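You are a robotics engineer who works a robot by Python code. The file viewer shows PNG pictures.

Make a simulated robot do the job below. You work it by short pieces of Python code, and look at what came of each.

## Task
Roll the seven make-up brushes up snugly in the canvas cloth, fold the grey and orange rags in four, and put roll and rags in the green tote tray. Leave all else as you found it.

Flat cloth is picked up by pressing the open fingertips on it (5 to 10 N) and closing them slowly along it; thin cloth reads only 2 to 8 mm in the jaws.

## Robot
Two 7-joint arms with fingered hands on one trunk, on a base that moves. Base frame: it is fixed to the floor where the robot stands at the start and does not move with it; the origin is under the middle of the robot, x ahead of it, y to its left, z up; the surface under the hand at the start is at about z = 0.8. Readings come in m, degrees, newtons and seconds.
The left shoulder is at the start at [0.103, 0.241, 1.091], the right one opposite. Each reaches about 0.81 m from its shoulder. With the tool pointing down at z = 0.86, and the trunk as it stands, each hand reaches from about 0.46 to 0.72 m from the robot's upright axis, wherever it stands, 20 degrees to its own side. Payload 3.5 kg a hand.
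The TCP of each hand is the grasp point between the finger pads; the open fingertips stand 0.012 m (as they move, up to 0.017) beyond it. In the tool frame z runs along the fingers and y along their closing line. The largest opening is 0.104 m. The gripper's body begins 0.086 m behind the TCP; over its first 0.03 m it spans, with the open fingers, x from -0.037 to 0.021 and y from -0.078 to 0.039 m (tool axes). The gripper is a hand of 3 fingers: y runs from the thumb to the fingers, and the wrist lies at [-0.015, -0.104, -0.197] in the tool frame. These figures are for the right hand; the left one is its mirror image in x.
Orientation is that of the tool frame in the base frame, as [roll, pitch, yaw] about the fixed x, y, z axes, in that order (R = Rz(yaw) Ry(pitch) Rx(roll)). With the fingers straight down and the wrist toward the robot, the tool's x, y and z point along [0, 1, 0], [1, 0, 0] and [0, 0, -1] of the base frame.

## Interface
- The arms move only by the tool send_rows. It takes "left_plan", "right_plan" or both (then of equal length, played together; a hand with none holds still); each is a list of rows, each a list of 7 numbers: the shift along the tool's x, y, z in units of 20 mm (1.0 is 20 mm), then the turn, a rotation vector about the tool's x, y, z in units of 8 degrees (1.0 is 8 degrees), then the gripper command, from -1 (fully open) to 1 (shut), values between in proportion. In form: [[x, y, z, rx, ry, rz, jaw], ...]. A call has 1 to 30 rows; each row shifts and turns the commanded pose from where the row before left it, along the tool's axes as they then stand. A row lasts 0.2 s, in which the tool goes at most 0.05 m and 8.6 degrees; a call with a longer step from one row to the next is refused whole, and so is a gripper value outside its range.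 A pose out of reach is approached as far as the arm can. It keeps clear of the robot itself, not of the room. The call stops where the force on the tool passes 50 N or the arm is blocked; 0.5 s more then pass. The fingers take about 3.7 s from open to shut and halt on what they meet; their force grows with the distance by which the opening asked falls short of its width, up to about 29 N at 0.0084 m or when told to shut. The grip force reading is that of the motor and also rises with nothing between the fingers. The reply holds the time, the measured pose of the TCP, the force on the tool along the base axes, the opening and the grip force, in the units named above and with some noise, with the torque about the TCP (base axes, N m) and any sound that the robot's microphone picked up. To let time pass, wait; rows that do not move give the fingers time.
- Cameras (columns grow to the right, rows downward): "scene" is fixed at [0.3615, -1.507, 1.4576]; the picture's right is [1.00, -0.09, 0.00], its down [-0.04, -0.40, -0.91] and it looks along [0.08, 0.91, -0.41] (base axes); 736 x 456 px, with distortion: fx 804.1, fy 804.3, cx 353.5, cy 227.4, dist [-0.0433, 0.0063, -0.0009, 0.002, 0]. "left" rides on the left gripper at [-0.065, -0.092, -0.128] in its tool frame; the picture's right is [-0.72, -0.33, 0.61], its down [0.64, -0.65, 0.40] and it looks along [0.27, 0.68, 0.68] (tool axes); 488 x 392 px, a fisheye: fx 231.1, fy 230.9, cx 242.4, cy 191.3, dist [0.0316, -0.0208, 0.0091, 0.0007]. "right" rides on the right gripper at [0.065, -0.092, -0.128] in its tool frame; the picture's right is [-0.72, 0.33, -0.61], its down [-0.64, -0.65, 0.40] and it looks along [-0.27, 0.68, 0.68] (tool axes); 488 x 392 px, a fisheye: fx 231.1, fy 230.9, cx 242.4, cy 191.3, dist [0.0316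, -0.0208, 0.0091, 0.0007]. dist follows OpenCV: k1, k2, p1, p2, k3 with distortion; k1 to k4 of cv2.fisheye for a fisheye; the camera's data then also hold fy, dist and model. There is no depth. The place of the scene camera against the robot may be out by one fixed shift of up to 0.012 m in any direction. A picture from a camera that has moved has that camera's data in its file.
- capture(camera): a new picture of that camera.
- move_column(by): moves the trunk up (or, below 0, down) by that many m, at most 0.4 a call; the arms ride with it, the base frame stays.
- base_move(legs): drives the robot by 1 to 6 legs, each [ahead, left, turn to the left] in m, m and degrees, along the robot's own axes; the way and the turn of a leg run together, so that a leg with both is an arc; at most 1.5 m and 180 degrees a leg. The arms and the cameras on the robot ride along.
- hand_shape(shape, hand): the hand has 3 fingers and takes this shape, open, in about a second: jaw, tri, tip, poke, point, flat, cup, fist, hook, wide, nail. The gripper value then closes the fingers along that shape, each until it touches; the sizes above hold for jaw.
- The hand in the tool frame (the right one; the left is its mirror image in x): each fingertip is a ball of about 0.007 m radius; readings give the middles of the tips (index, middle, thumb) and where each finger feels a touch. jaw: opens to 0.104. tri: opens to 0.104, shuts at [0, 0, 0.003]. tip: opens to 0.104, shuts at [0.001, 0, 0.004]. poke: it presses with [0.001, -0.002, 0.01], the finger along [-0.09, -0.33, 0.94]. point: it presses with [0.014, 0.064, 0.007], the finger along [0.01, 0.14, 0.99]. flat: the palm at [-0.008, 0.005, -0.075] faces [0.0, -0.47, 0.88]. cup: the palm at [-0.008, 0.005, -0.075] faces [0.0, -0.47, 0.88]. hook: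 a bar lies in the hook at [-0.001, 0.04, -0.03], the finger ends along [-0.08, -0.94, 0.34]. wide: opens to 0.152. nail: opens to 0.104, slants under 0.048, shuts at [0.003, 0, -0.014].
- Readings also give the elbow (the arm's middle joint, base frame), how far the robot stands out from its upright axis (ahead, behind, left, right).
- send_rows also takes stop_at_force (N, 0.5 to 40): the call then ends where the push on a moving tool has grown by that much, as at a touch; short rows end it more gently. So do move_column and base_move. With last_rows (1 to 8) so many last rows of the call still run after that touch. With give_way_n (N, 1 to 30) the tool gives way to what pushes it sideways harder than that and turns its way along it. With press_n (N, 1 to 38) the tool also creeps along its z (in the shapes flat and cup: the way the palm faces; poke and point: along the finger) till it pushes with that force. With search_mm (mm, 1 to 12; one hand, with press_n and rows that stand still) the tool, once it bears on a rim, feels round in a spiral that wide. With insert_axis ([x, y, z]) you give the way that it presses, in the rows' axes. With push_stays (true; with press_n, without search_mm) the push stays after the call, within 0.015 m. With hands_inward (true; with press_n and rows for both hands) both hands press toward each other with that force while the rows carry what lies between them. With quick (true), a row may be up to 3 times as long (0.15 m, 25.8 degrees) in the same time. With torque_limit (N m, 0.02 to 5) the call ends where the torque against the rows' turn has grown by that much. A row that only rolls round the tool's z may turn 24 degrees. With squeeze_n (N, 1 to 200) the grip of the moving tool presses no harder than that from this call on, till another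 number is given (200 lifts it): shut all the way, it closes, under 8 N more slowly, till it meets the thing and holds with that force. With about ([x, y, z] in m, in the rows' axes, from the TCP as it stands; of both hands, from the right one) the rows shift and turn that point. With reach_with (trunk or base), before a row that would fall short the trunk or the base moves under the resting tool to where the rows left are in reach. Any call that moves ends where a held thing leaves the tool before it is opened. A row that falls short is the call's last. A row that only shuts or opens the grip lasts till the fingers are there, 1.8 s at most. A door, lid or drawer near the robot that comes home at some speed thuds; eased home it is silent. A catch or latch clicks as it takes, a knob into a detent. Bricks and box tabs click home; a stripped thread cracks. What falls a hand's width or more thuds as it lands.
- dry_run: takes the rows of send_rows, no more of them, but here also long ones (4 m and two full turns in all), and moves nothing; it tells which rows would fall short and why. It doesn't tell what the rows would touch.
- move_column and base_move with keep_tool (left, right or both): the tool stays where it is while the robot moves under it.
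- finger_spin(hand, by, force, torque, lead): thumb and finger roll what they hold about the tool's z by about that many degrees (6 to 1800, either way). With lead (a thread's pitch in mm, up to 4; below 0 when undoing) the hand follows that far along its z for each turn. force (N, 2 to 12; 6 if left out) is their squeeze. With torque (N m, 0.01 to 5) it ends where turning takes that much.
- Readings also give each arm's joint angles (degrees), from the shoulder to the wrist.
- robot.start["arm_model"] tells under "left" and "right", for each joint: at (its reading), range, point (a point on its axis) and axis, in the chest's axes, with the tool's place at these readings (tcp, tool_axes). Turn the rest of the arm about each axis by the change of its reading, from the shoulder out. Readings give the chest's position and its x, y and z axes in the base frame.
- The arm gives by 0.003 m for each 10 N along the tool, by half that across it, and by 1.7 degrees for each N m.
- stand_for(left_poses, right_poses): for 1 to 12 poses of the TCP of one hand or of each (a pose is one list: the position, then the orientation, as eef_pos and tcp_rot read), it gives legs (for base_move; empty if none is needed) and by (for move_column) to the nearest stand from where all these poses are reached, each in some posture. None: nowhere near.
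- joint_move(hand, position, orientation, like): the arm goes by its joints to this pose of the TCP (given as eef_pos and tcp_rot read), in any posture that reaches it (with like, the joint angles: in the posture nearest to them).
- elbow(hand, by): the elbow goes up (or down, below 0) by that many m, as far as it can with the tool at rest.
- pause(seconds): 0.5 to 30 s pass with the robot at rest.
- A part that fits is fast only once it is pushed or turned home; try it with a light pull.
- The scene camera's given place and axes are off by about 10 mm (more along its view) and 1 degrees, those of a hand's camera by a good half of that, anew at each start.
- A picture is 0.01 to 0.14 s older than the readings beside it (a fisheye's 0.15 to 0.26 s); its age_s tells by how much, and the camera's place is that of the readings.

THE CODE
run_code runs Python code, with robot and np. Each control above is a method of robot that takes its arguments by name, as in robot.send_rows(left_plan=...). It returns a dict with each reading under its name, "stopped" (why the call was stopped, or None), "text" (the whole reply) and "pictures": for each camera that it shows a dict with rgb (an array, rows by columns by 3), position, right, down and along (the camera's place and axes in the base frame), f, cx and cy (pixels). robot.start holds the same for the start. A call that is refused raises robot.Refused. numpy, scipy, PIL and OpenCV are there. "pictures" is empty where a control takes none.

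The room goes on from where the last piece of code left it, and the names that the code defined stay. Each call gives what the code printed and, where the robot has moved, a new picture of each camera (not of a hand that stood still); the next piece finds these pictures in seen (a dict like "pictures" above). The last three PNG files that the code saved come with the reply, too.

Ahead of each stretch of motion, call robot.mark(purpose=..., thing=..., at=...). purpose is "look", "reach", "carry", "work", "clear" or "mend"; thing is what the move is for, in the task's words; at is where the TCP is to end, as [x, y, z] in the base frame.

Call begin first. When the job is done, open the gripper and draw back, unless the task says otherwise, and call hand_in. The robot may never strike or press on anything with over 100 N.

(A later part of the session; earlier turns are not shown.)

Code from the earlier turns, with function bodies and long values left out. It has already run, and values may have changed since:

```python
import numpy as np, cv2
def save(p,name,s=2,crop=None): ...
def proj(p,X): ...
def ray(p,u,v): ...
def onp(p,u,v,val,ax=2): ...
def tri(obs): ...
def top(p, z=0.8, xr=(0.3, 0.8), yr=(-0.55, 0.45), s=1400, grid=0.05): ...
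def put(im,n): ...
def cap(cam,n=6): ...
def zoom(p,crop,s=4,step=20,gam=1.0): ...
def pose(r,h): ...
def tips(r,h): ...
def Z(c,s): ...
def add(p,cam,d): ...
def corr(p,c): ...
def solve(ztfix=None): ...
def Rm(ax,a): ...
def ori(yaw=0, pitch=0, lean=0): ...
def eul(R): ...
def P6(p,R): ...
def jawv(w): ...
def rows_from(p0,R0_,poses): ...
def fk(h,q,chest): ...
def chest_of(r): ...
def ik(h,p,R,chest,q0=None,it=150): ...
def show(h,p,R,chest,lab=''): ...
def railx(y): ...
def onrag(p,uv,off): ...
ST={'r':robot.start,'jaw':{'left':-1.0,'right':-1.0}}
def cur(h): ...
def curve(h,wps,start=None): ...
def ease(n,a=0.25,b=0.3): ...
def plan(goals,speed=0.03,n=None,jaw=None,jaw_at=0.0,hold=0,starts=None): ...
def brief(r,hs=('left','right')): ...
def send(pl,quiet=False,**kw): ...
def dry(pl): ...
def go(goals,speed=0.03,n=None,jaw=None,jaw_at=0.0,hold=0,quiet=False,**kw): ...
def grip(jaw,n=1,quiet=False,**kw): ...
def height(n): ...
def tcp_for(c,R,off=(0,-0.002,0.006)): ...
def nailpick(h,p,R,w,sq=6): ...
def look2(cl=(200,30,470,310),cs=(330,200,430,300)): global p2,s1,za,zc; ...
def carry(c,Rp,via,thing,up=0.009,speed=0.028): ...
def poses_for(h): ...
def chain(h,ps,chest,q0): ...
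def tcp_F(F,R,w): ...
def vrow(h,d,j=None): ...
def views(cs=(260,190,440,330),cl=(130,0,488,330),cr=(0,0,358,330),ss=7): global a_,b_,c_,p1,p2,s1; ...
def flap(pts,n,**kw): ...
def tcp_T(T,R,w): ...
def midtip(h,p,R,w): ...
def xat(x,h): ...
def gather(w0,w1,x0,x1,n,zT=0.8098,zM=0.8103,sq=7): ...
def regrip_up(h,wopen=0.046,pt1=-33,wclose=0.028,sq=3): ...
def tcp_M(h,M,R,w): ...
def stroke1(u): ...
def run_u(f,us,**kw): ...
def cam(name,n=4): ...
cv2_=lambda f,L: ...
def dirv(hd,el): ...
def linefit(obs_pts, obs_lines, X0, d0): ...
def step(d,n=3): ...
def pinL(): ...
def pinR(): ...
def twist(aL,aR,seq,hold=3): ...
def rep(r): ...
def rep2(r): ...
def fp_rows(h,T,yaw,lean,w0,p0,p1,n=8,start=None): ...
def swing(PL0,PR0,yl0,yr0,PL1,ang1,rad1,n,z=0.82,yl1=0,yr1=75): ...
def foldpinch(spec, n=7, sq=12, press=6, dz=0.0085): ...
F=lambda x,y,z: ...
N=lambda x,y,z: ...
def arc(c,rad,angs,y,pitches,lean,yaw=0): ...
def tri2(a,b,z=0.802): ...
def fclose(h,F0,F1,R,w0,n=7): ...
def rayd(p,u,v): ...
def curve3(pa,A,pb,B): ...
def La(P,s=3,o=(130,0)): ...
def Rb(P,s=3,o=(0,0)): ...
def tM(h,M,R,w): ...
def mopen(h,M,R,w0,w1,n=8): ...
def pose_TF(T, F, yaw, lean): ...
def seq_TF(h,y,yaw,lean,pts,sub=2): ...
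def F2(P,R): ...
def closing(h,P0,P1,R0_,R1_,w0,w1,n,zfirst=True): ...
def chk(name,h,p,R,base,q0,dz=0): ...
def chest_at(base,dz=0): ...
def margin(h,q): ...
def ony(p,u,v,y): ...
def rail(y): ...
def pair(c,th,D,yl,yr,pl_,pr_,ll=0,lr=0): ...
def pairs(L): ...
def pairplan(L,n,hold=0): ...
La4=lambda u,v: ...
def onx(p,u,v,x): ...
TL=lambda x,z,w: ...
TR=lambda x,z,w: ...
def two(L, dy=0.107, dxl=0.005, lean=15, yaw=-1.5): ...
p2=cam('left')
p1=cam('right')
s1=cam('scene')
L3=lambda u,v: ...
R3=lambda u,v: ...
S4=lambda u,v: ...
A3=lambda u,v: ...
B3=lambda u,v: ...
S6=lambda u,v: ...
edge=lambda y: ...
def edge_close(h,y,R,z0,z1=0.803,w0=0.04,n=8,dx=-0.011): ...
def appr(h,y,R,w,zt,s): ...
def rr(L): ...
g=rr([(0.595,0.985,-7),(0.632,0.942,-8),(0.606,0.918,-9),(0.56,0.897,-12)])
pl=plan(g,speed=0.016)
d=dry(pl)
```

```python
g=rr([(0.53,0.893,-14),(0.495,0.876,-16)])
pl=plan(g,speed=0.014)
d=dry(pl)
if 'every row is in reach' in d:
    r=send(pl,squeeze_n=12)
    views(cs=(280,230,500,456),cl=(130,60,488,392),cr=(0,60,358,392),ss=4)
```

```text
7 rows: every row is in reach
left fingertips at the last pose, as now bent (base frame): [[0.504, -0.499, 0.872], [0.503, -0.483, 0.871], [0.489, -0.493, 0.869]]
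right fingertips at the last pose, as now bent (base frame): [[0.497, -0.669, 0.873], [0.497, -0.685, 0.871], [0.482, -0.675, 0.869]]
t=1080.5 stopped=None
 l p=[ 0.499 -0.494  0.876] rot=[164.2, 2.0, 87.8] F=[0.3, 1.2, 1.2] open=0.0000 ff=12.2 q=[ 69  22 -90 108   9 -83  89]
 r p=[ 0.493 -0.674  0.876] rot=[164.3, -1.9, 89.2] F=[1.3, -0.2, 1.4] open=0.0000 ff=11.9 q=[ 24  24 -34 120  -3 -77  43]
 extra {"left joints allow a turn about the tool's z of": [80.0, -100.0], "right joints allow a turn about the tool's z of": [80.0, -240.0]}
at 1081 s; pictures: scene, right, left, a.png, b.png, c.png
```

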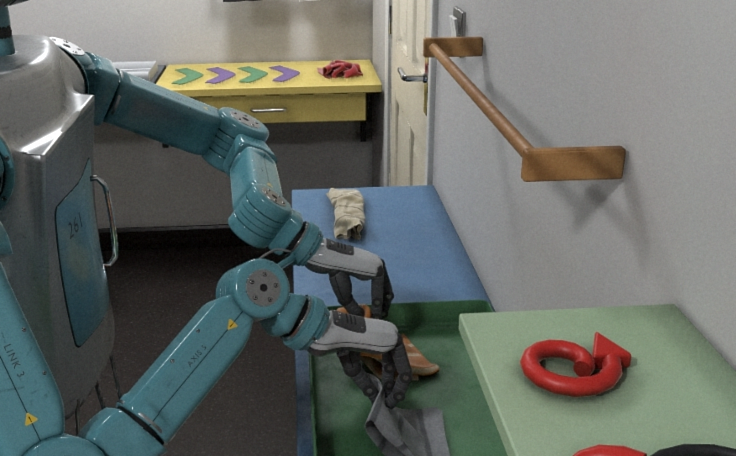

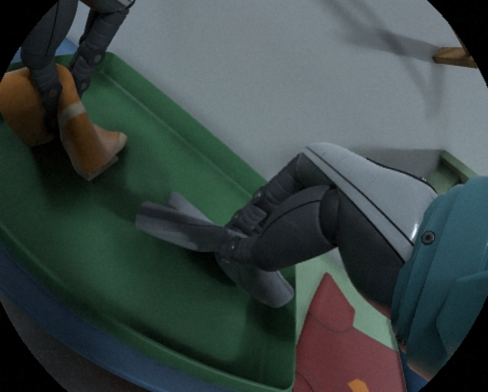

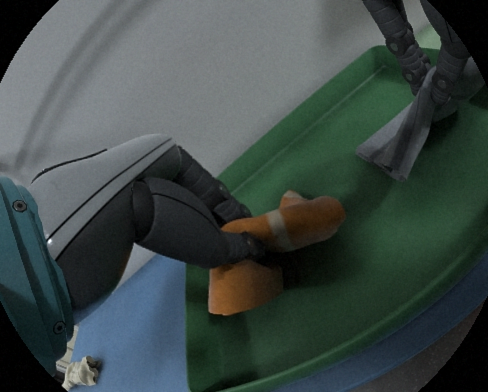

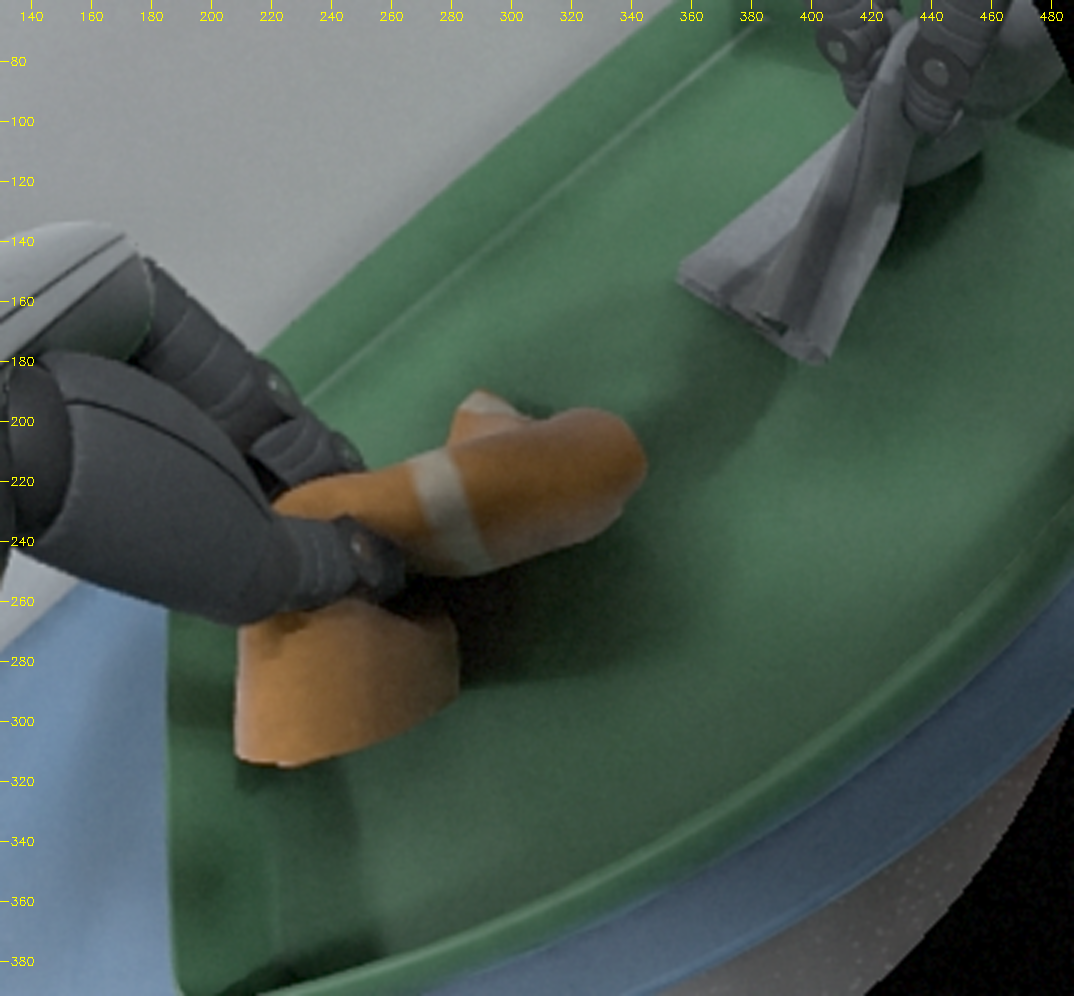

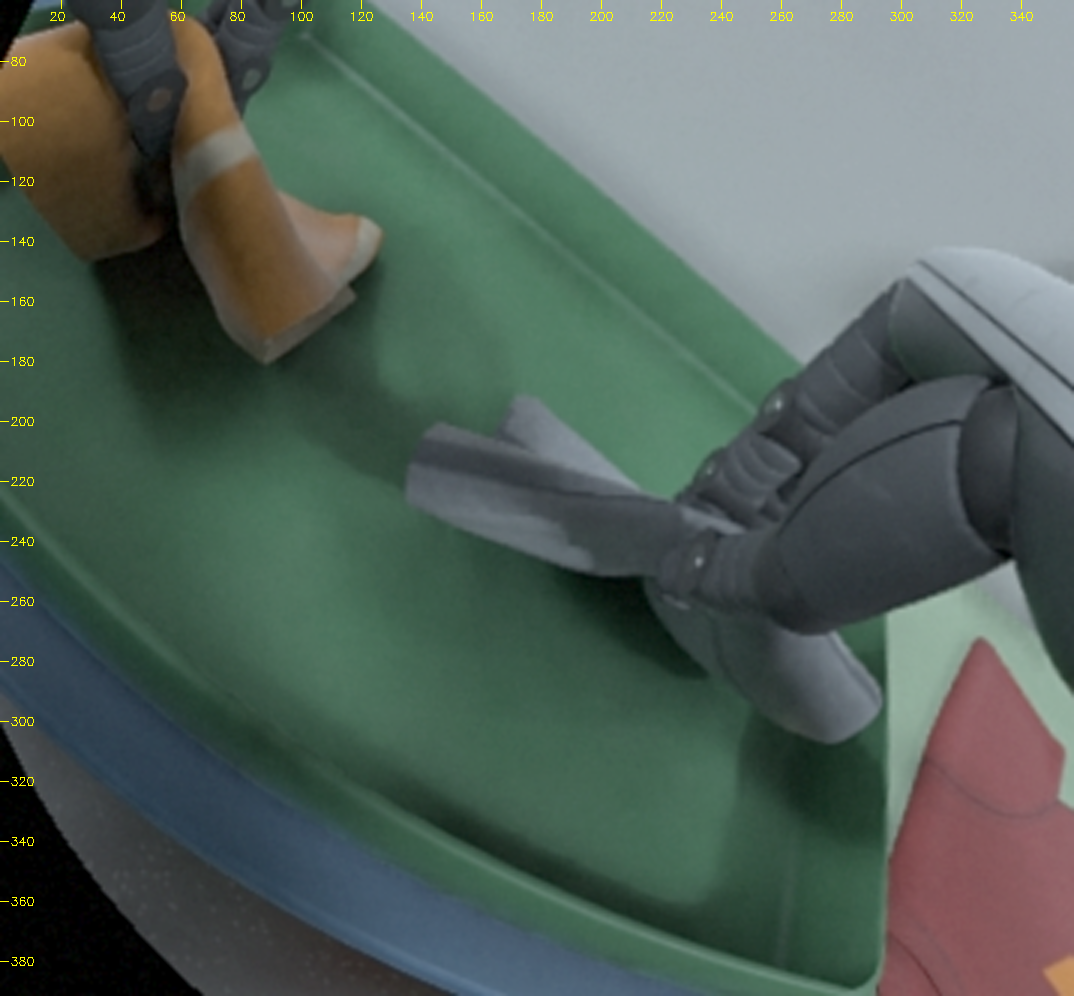

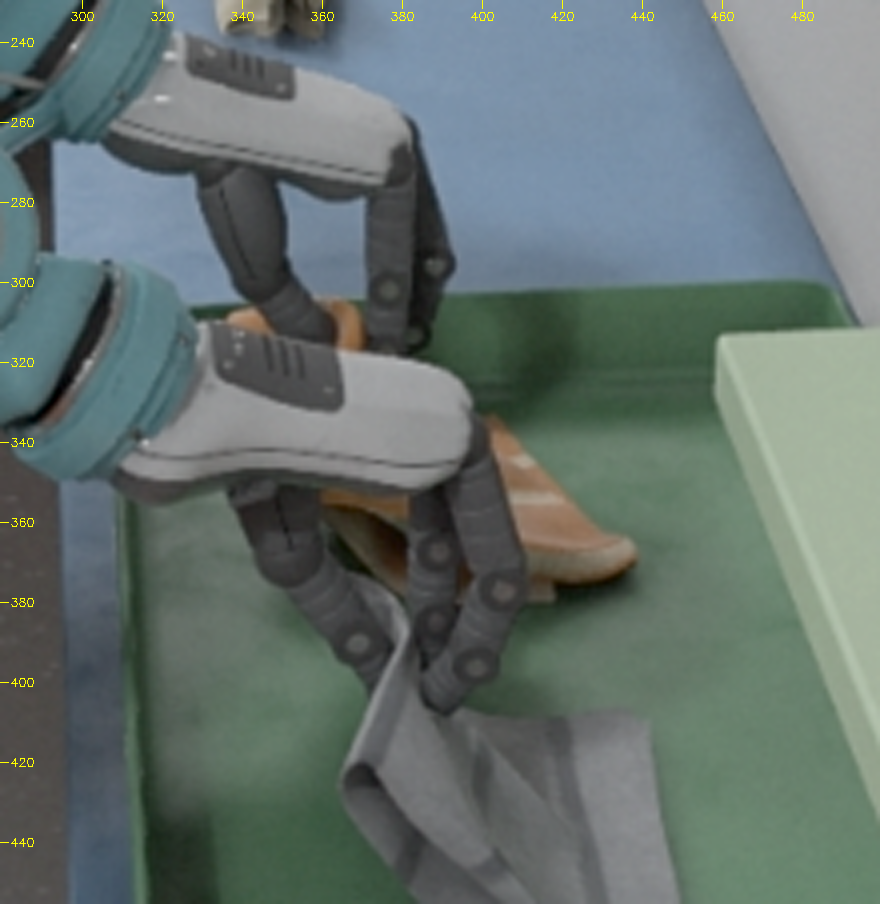

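```python
put(zoom(p1,(0,50,150,200),7,gam=0.55),'a.png');put(zoom(p2,(200,170,360,330),7,gam=0.5),'b.png');put(zoom(s1,(330,295,450,400),9,gam=0.6),'c.png')
print(tri([(p1,126,137),(p2,289,190),(s1,438,366)]))
print(onp(s1,418,379,0.805),onp(p1,117,158,0.805))
print(onp(s1,402,334,0.81),onp(s1,402,334,0.83),onp(p2,282,289,0.805),onp(p1,31,147,0.805))
```

```text
(array([ 0.587, -0.533,  0.817]), [array([ 0.3, -0.7]), array([0.3, 0.3]), array([-0.1,  0.2])])
[ 0.557 -0.545  0.805] [ 0.56  -0.544  0.805]
[ 0.552 -0.427  0.81 ] [ 0.547 -0.461  0.83 ] [ 0.492 -0.477  0.805] [ 0.491 -0.476  0.805]
at 1081 s; pictures: a.png, b.png, c.png
```

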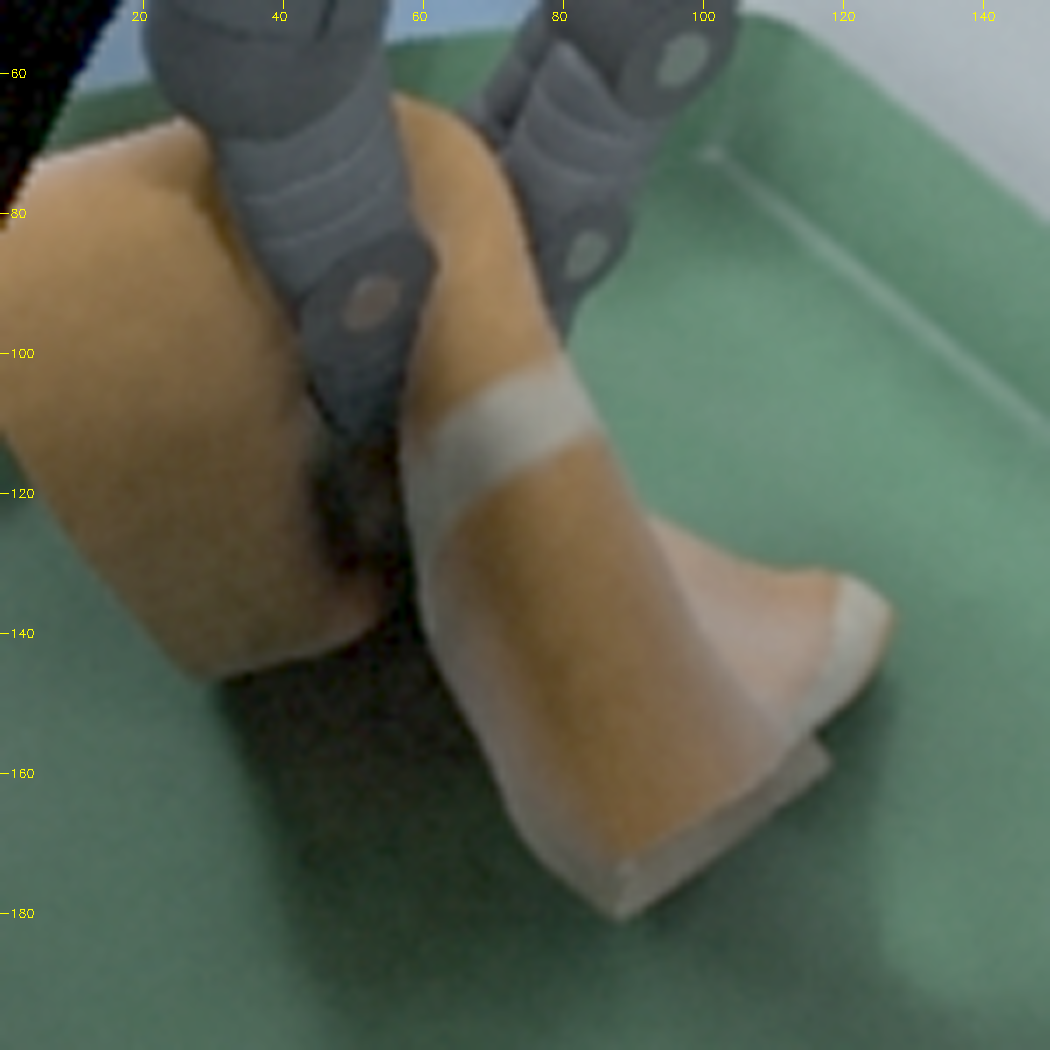

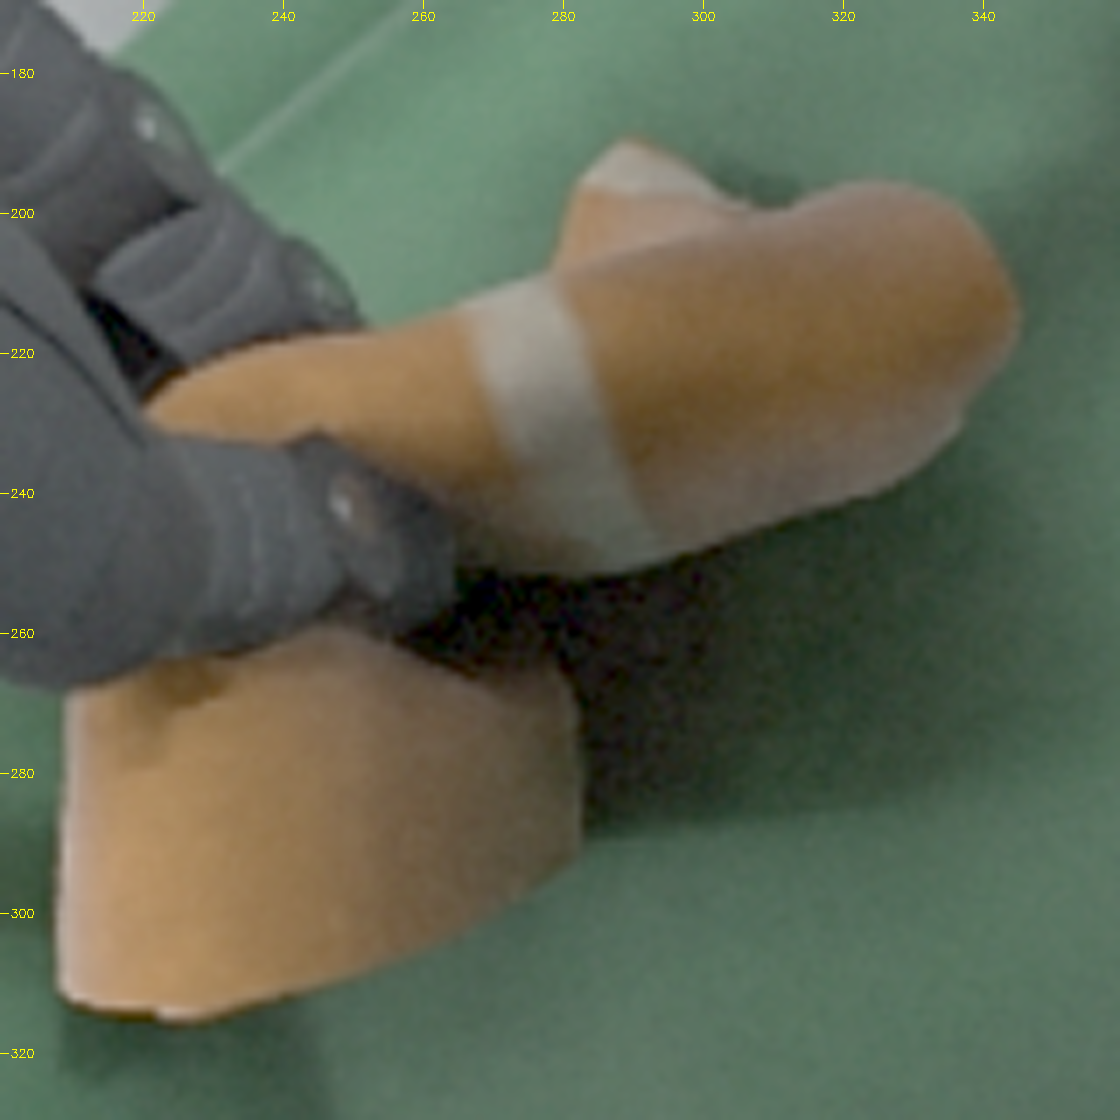

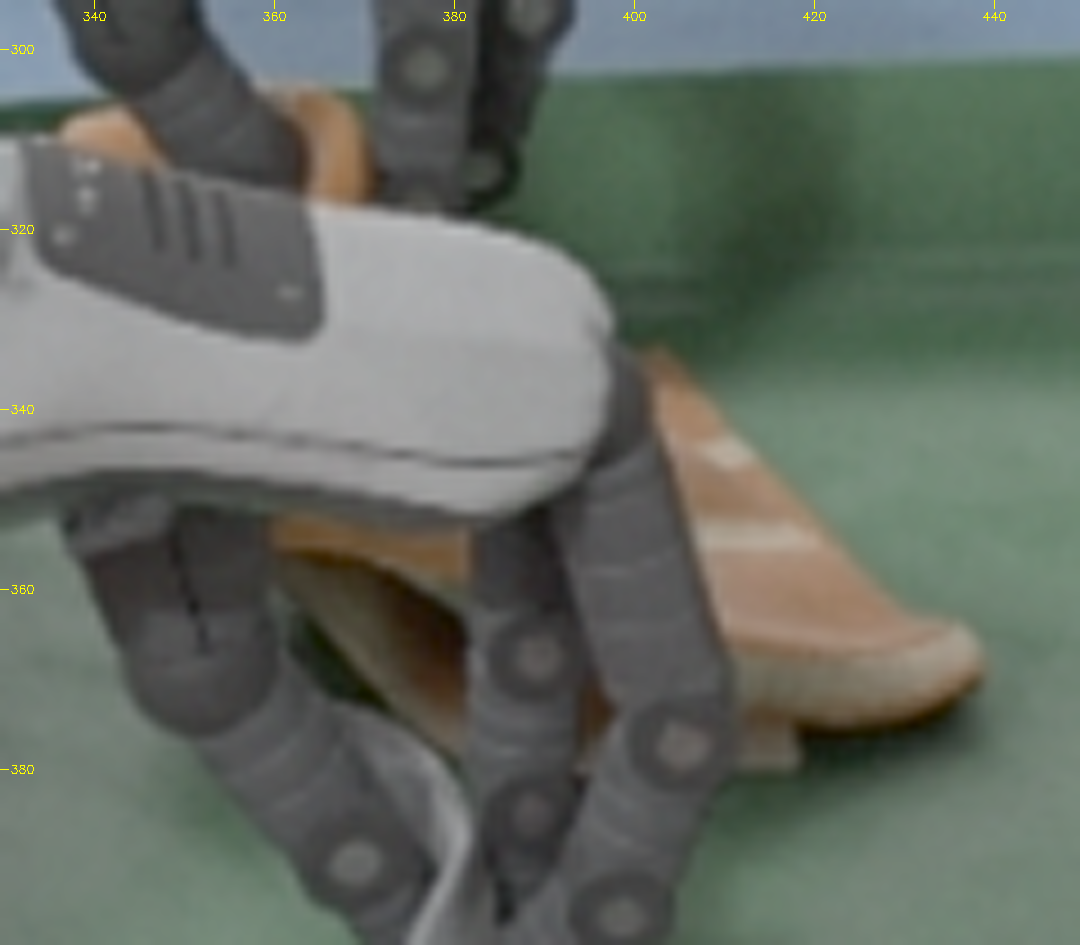

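```python
print([np.round(onp(p1,u,v,0.805),3) for u,v in [(29,147),(40,145),(50,141),(55,136)]])
print([np.round(onp(p2,u,v,0.805),3) for u,v in [(282,290),(283,280),(282,272),(279,264)]])
print('crease L',tri([(p2,208,311),(s1,336,309)]))
print('crease R',tri([(p2,345,214),(p1,88,176)]))
# mean of several stills for the dark gap under the rag
ims=[robot.capture(camera='left') for i in range(8)]
print(type(ims[0]), list(ims[0].keys())[:12])
```

```text
[array([ 0.489, -0.475,  0.805]), array([ 0.501, -0.48 ,  0.805]), array([ 0.513, -0.481,  0.805]), array([ 0.523, -0.479,  0.805])]
[array([ 0.491, -0.476,  0.805]), array([ 0.5  , -0.481,  0.805]), array([ 0.508, -0.483,  0.805]), array([ 0.519, -0.483,  0.805])]
crease L (array([ 0.448, -0.462,  0.884]), [array([4.6, 2.5]), array([ 0.9, -2. ])])
crease R (array([ 0.472, -0.559,  0.856]), [array([2. , 2.3]), array([ 1.6, -2.2])])
<class 'dict'> ['stopped', 'text', 'taken', 'pictures']
at 1081 s; pictures: none, as the robot has not moved
```

```python
def avg(name,n=10):
    p=cam(name);A=p['rgb'].astype(float)
    for i in range(n-1): A+=cam(name)['rgb']
    p=dict(p);p['rgb']=(A/n);return p
from PIL import Image
def bright(p,c,s,g=0.45,mx=160):
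    A=p['rgb'][c[1]:c[3],c[0]:c[2]];A=np.clip(A/mx,0,1)**g*255
    return Image.fromarray(A.astype(np.uint8)).resize(((c[2]-c[0])*s,(c[3]-c[1])*s),Image.BICUBIC)
qa=avg('left');qb=avg('right')
bright(qa,(230,220,340,320),9).save('a.png');bright(qb,(10,90,110,190),9).save('b.png')
```

```text
at 1081 s; pictures: a.png, b.png
```

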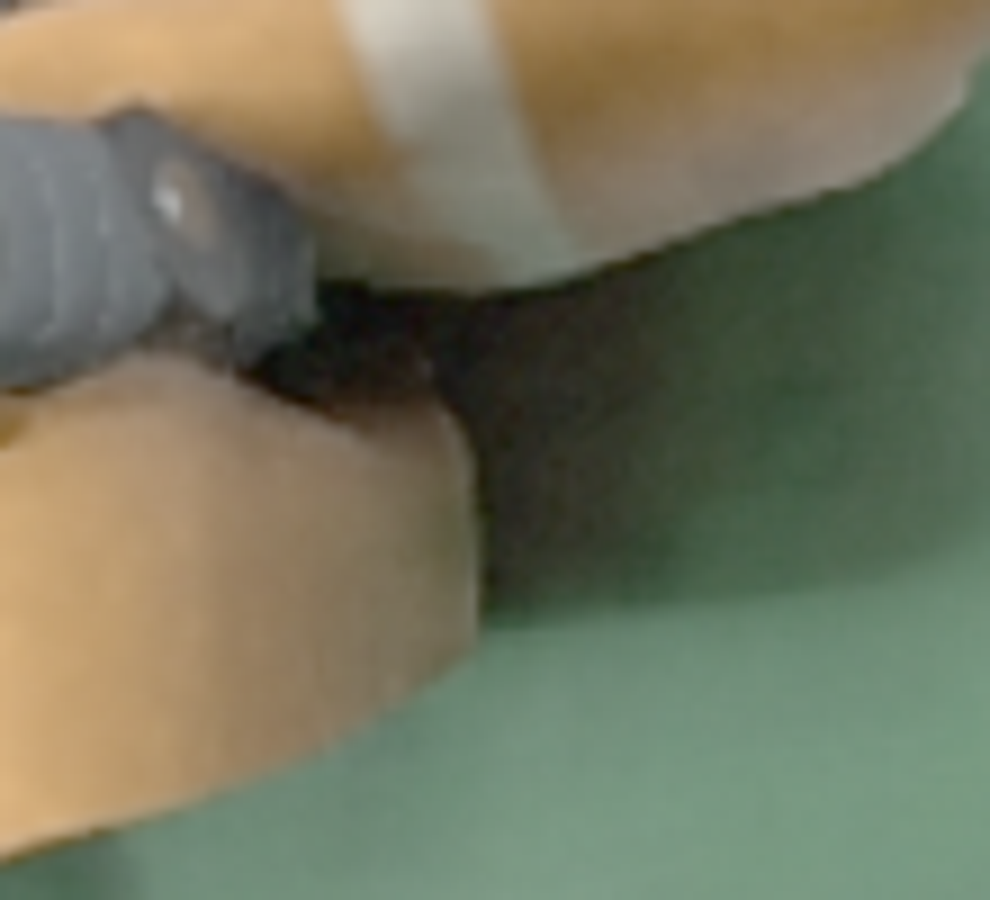

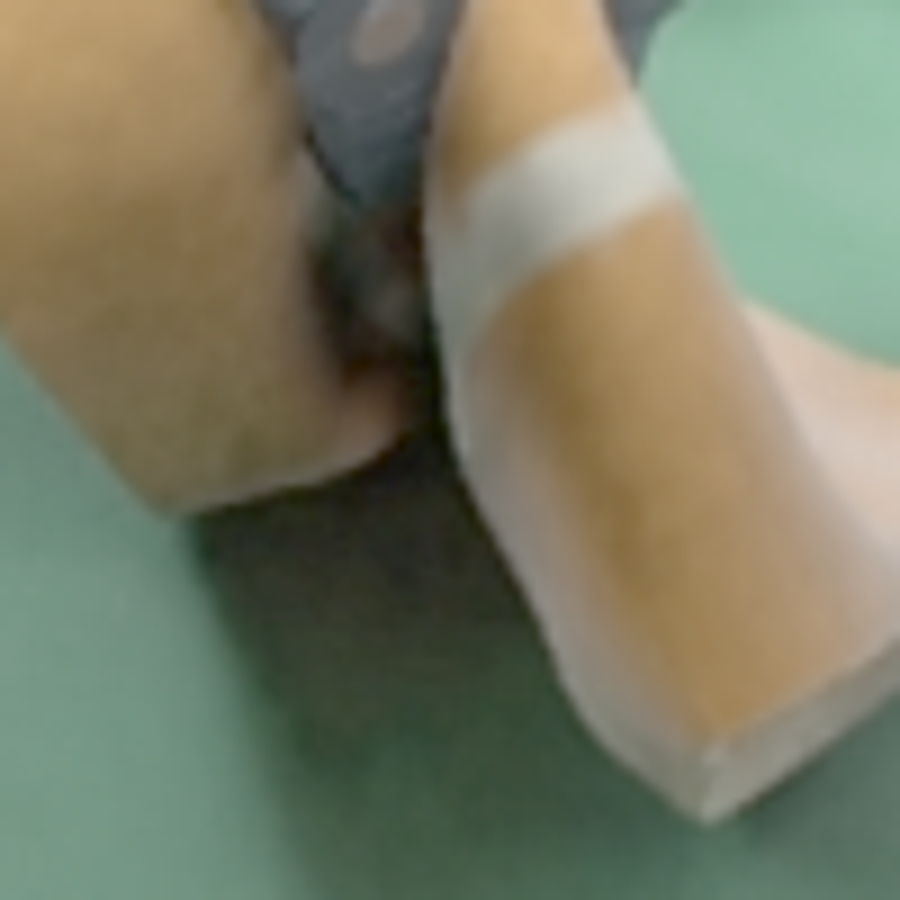

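```python
g={'left':[(np.array([0.479,-0.497,0.850]),ori(-1.3,-18,2)),(np.array([0.471,-0.498,0.824]),ori(-1.3,-14,2))],
   'right':[(np.array([0.471,-0.675,0.850]),ori(-1.3,-18,-2)),(np.array([0.461,-0.675,0.823]),ori(-1.3,-14,-2))]}
pl=plan(g,speed=0.011,hold=1)
d=dry(pl)
if 'every row is in reach' in d:
    r=send(pl,squeeze_n=12,stop_at_force=7)
    views(cs=(280,230,500,456),cl=(130,60,488,392),cr=(0,60,358,392),ss=4)
```

```text
9 rows: every row is in reach
left fingertips at the last pose, as now bent (base frame): [[0.476, -0.503, 0.82], [0.476, -0.487, 0.819], [0.462, -0.496, 0.817]]
right fingertips at the last pose, as now bent (base frame): [[0.465, -0.67, 0.82], [0.465, -0.686, 0.819], [0.451, -0.675, 0.816]]
t=1083.9 stopped=None
 l p=[ 0.472 -0.498  0.824] rot=[165.7, 2.0, 88.2] F=[0.3, 1.5, 2.3] open=0.0000 ff=11.8 q=[ 64  21 -94 106   3 -82  93]
 r p=[ 0.462 -0.675  0.824] rot=[165.6, -1.9, 89.1] F=[1.8, -0.8, 3.0] open=0.0000 ff=12.1 q=[ 15  25 -35 119  -8 -70  46]
 extra {"left joints allow a turn about the tool's z of": [90.0, -100.0], "right joints allow a turn about the tool's z of": [60.0, -260.0]}
at 1084 s; pictures: scene, right, left, a.png, b.png, c.png
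```

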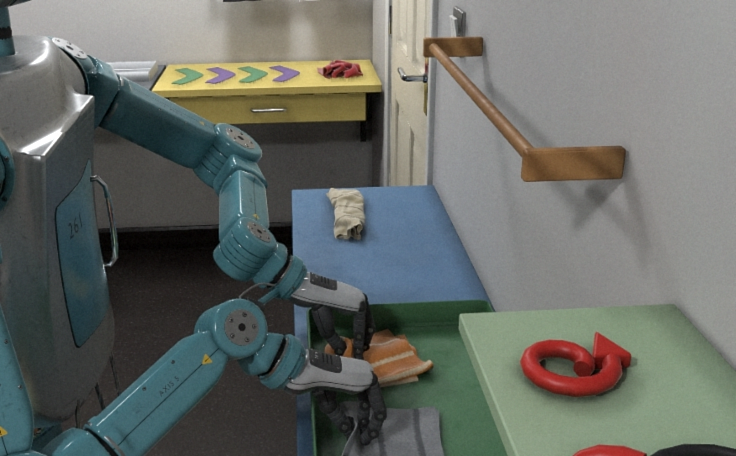

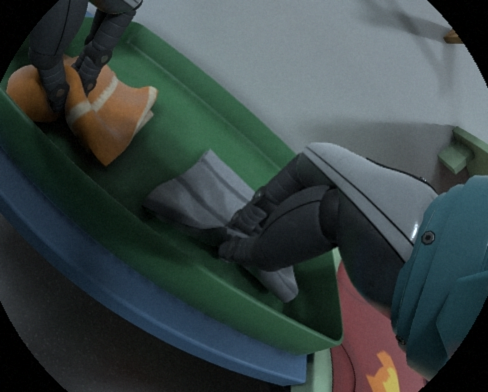

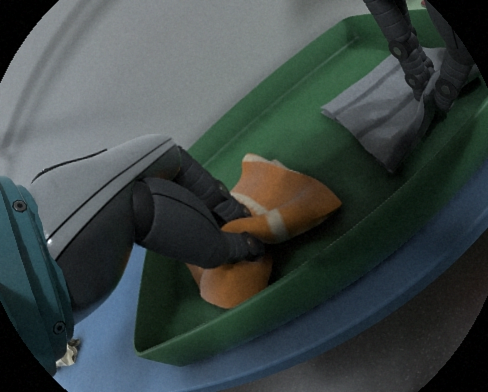

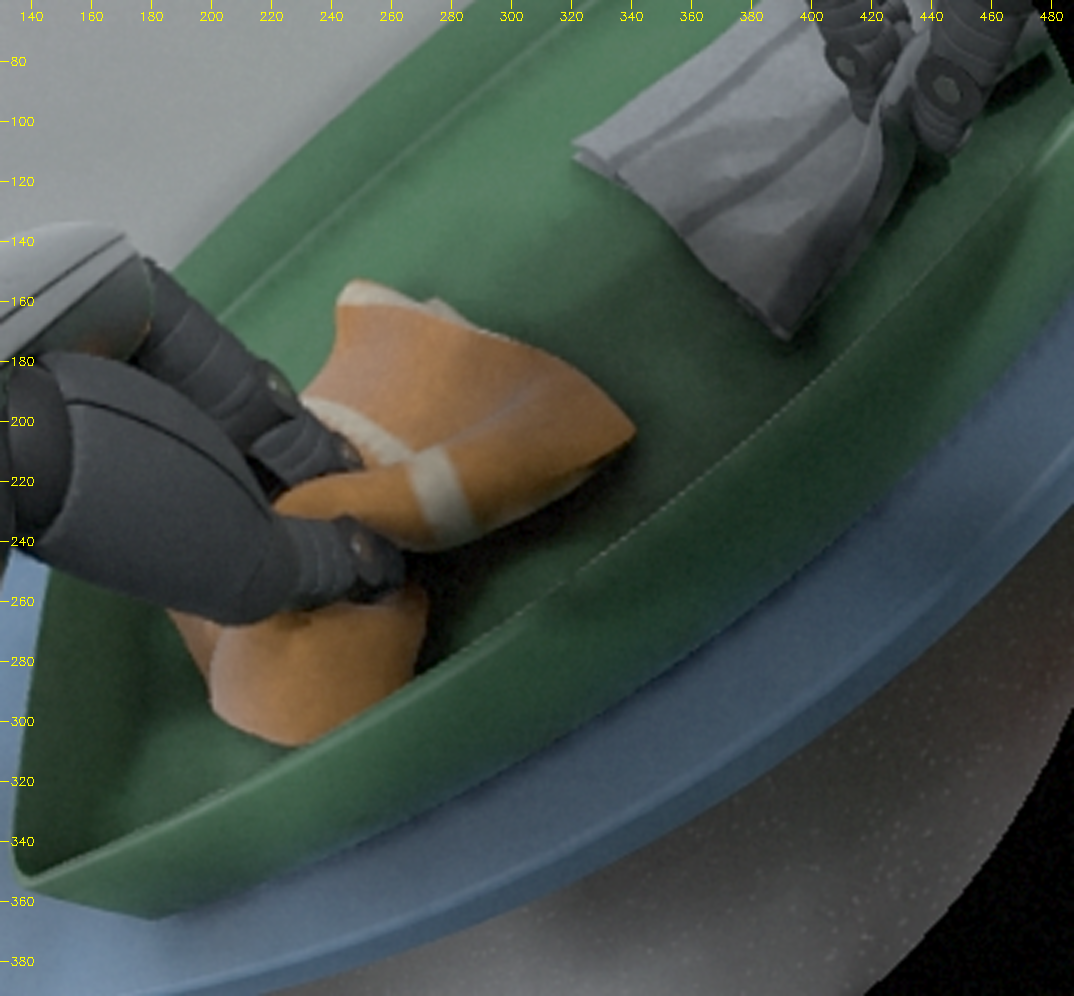

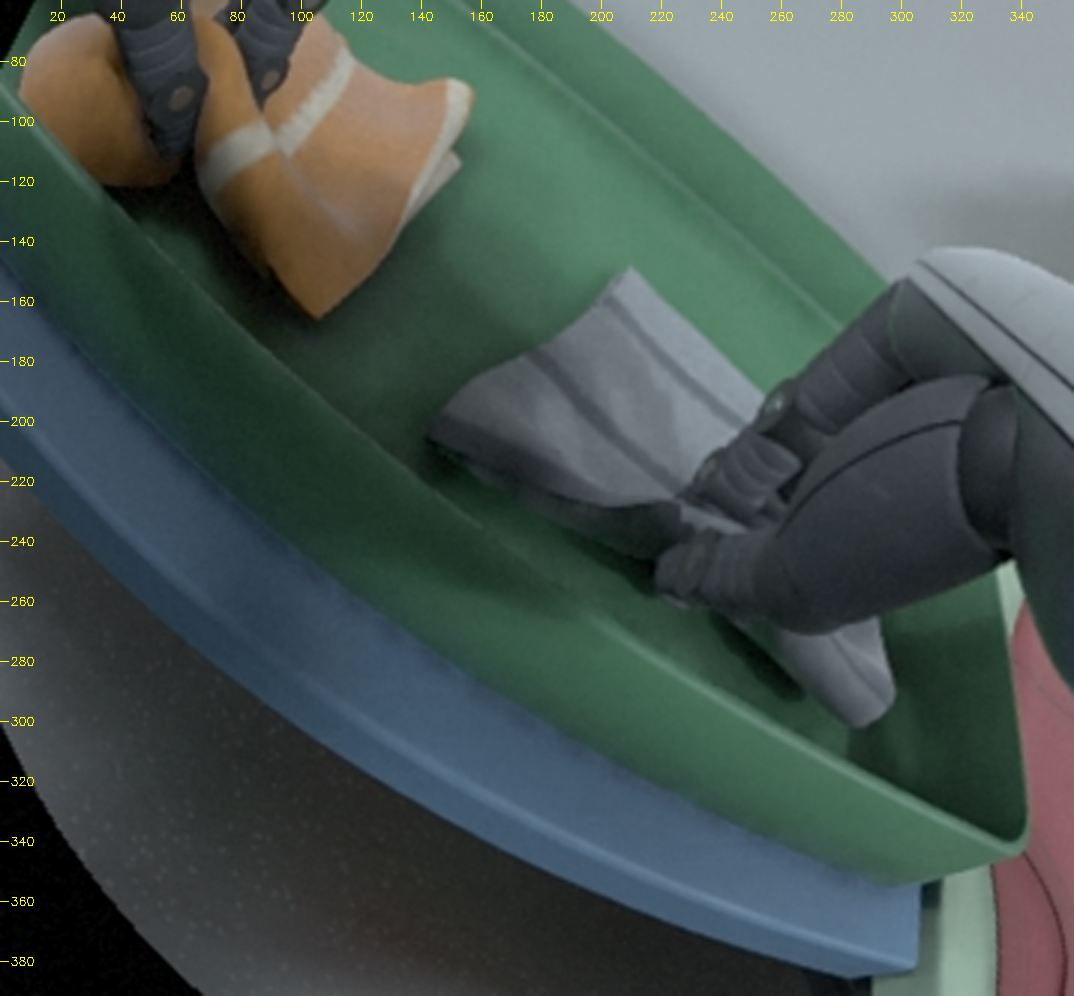

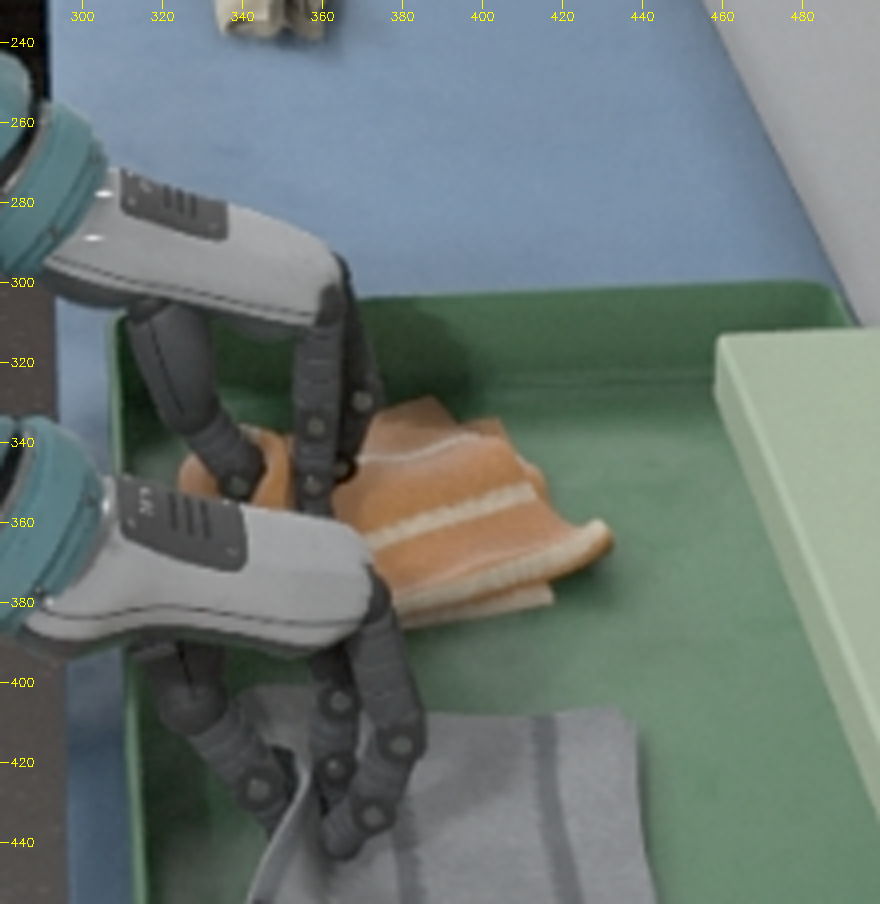

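```python
pl={}
for h in ('left','right'):
    p,R=cur(h);ps=[]
    for i in range(1,7):
        ps.append((p+np.array([0.005*i/6,0,0.001*i/6]),R,jawv(0.03*i/6+0.002)))
    q=ps[-1][0]
    for u in ease(6):
        if h=='right': ps.append((q+np.array([0.006*u,0,0.065*u]),R,jawv(0.032)))
        else: ps.append((q,R,jawv(0.032)))
    pl[h+'_plan']=rows_from(p,R,ps)
d=dry(pl)
if 'every row is in reach' in d:
    robot.mark(purpose='clear',thing='folded orange and grey rags',at=[0.473,-0.675,0.89])
    r=send(pl,squeeze_n=12)
    views(cs=(280,230,500,456),cl=(130,60,488,392),cr=(0,60,358,392),ss=4)
```

```text
12 rows: every row is in reach
left fingertips at the last pose, as now bent (base frame): [[0.481, -0.503, 0.821], [0.481, -0.487, 0.821], [0.466, -0.497, 0.818]]
right fingertips at the last pose, as now bent (base frame): [[0.476, -0.67, 0.886], [0.476, -0.686, 0.885], [0.461, -0.675, 0.882]]
t=1088.3 stopped=None
 l p=[ 0.476 -0.498  0.825] rot=[165.7, 2.0, 88.2] F=[0.4, 1.5, 0.8] open=0.0326 ff=0.0 q=[ 64  21 -93 105   4 -81  93]
 r p=[ 0.472 -0.675  0.89 ] rot=[165.6, -1.9, 89.2] F=[1.5, -0.4, 1.1] open=0.0303 ff=0.1 q=[ 23  25 -33 126  -2 -82  43]
 extra {"left joints allow a turn about the tool's z of": [90.0, -50.0], "right joints allow a turn about the tool's z of": [70.0, -250.0]}
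at 1088 s; pictures: scene, right, left, a.png, b.png, c.png
```

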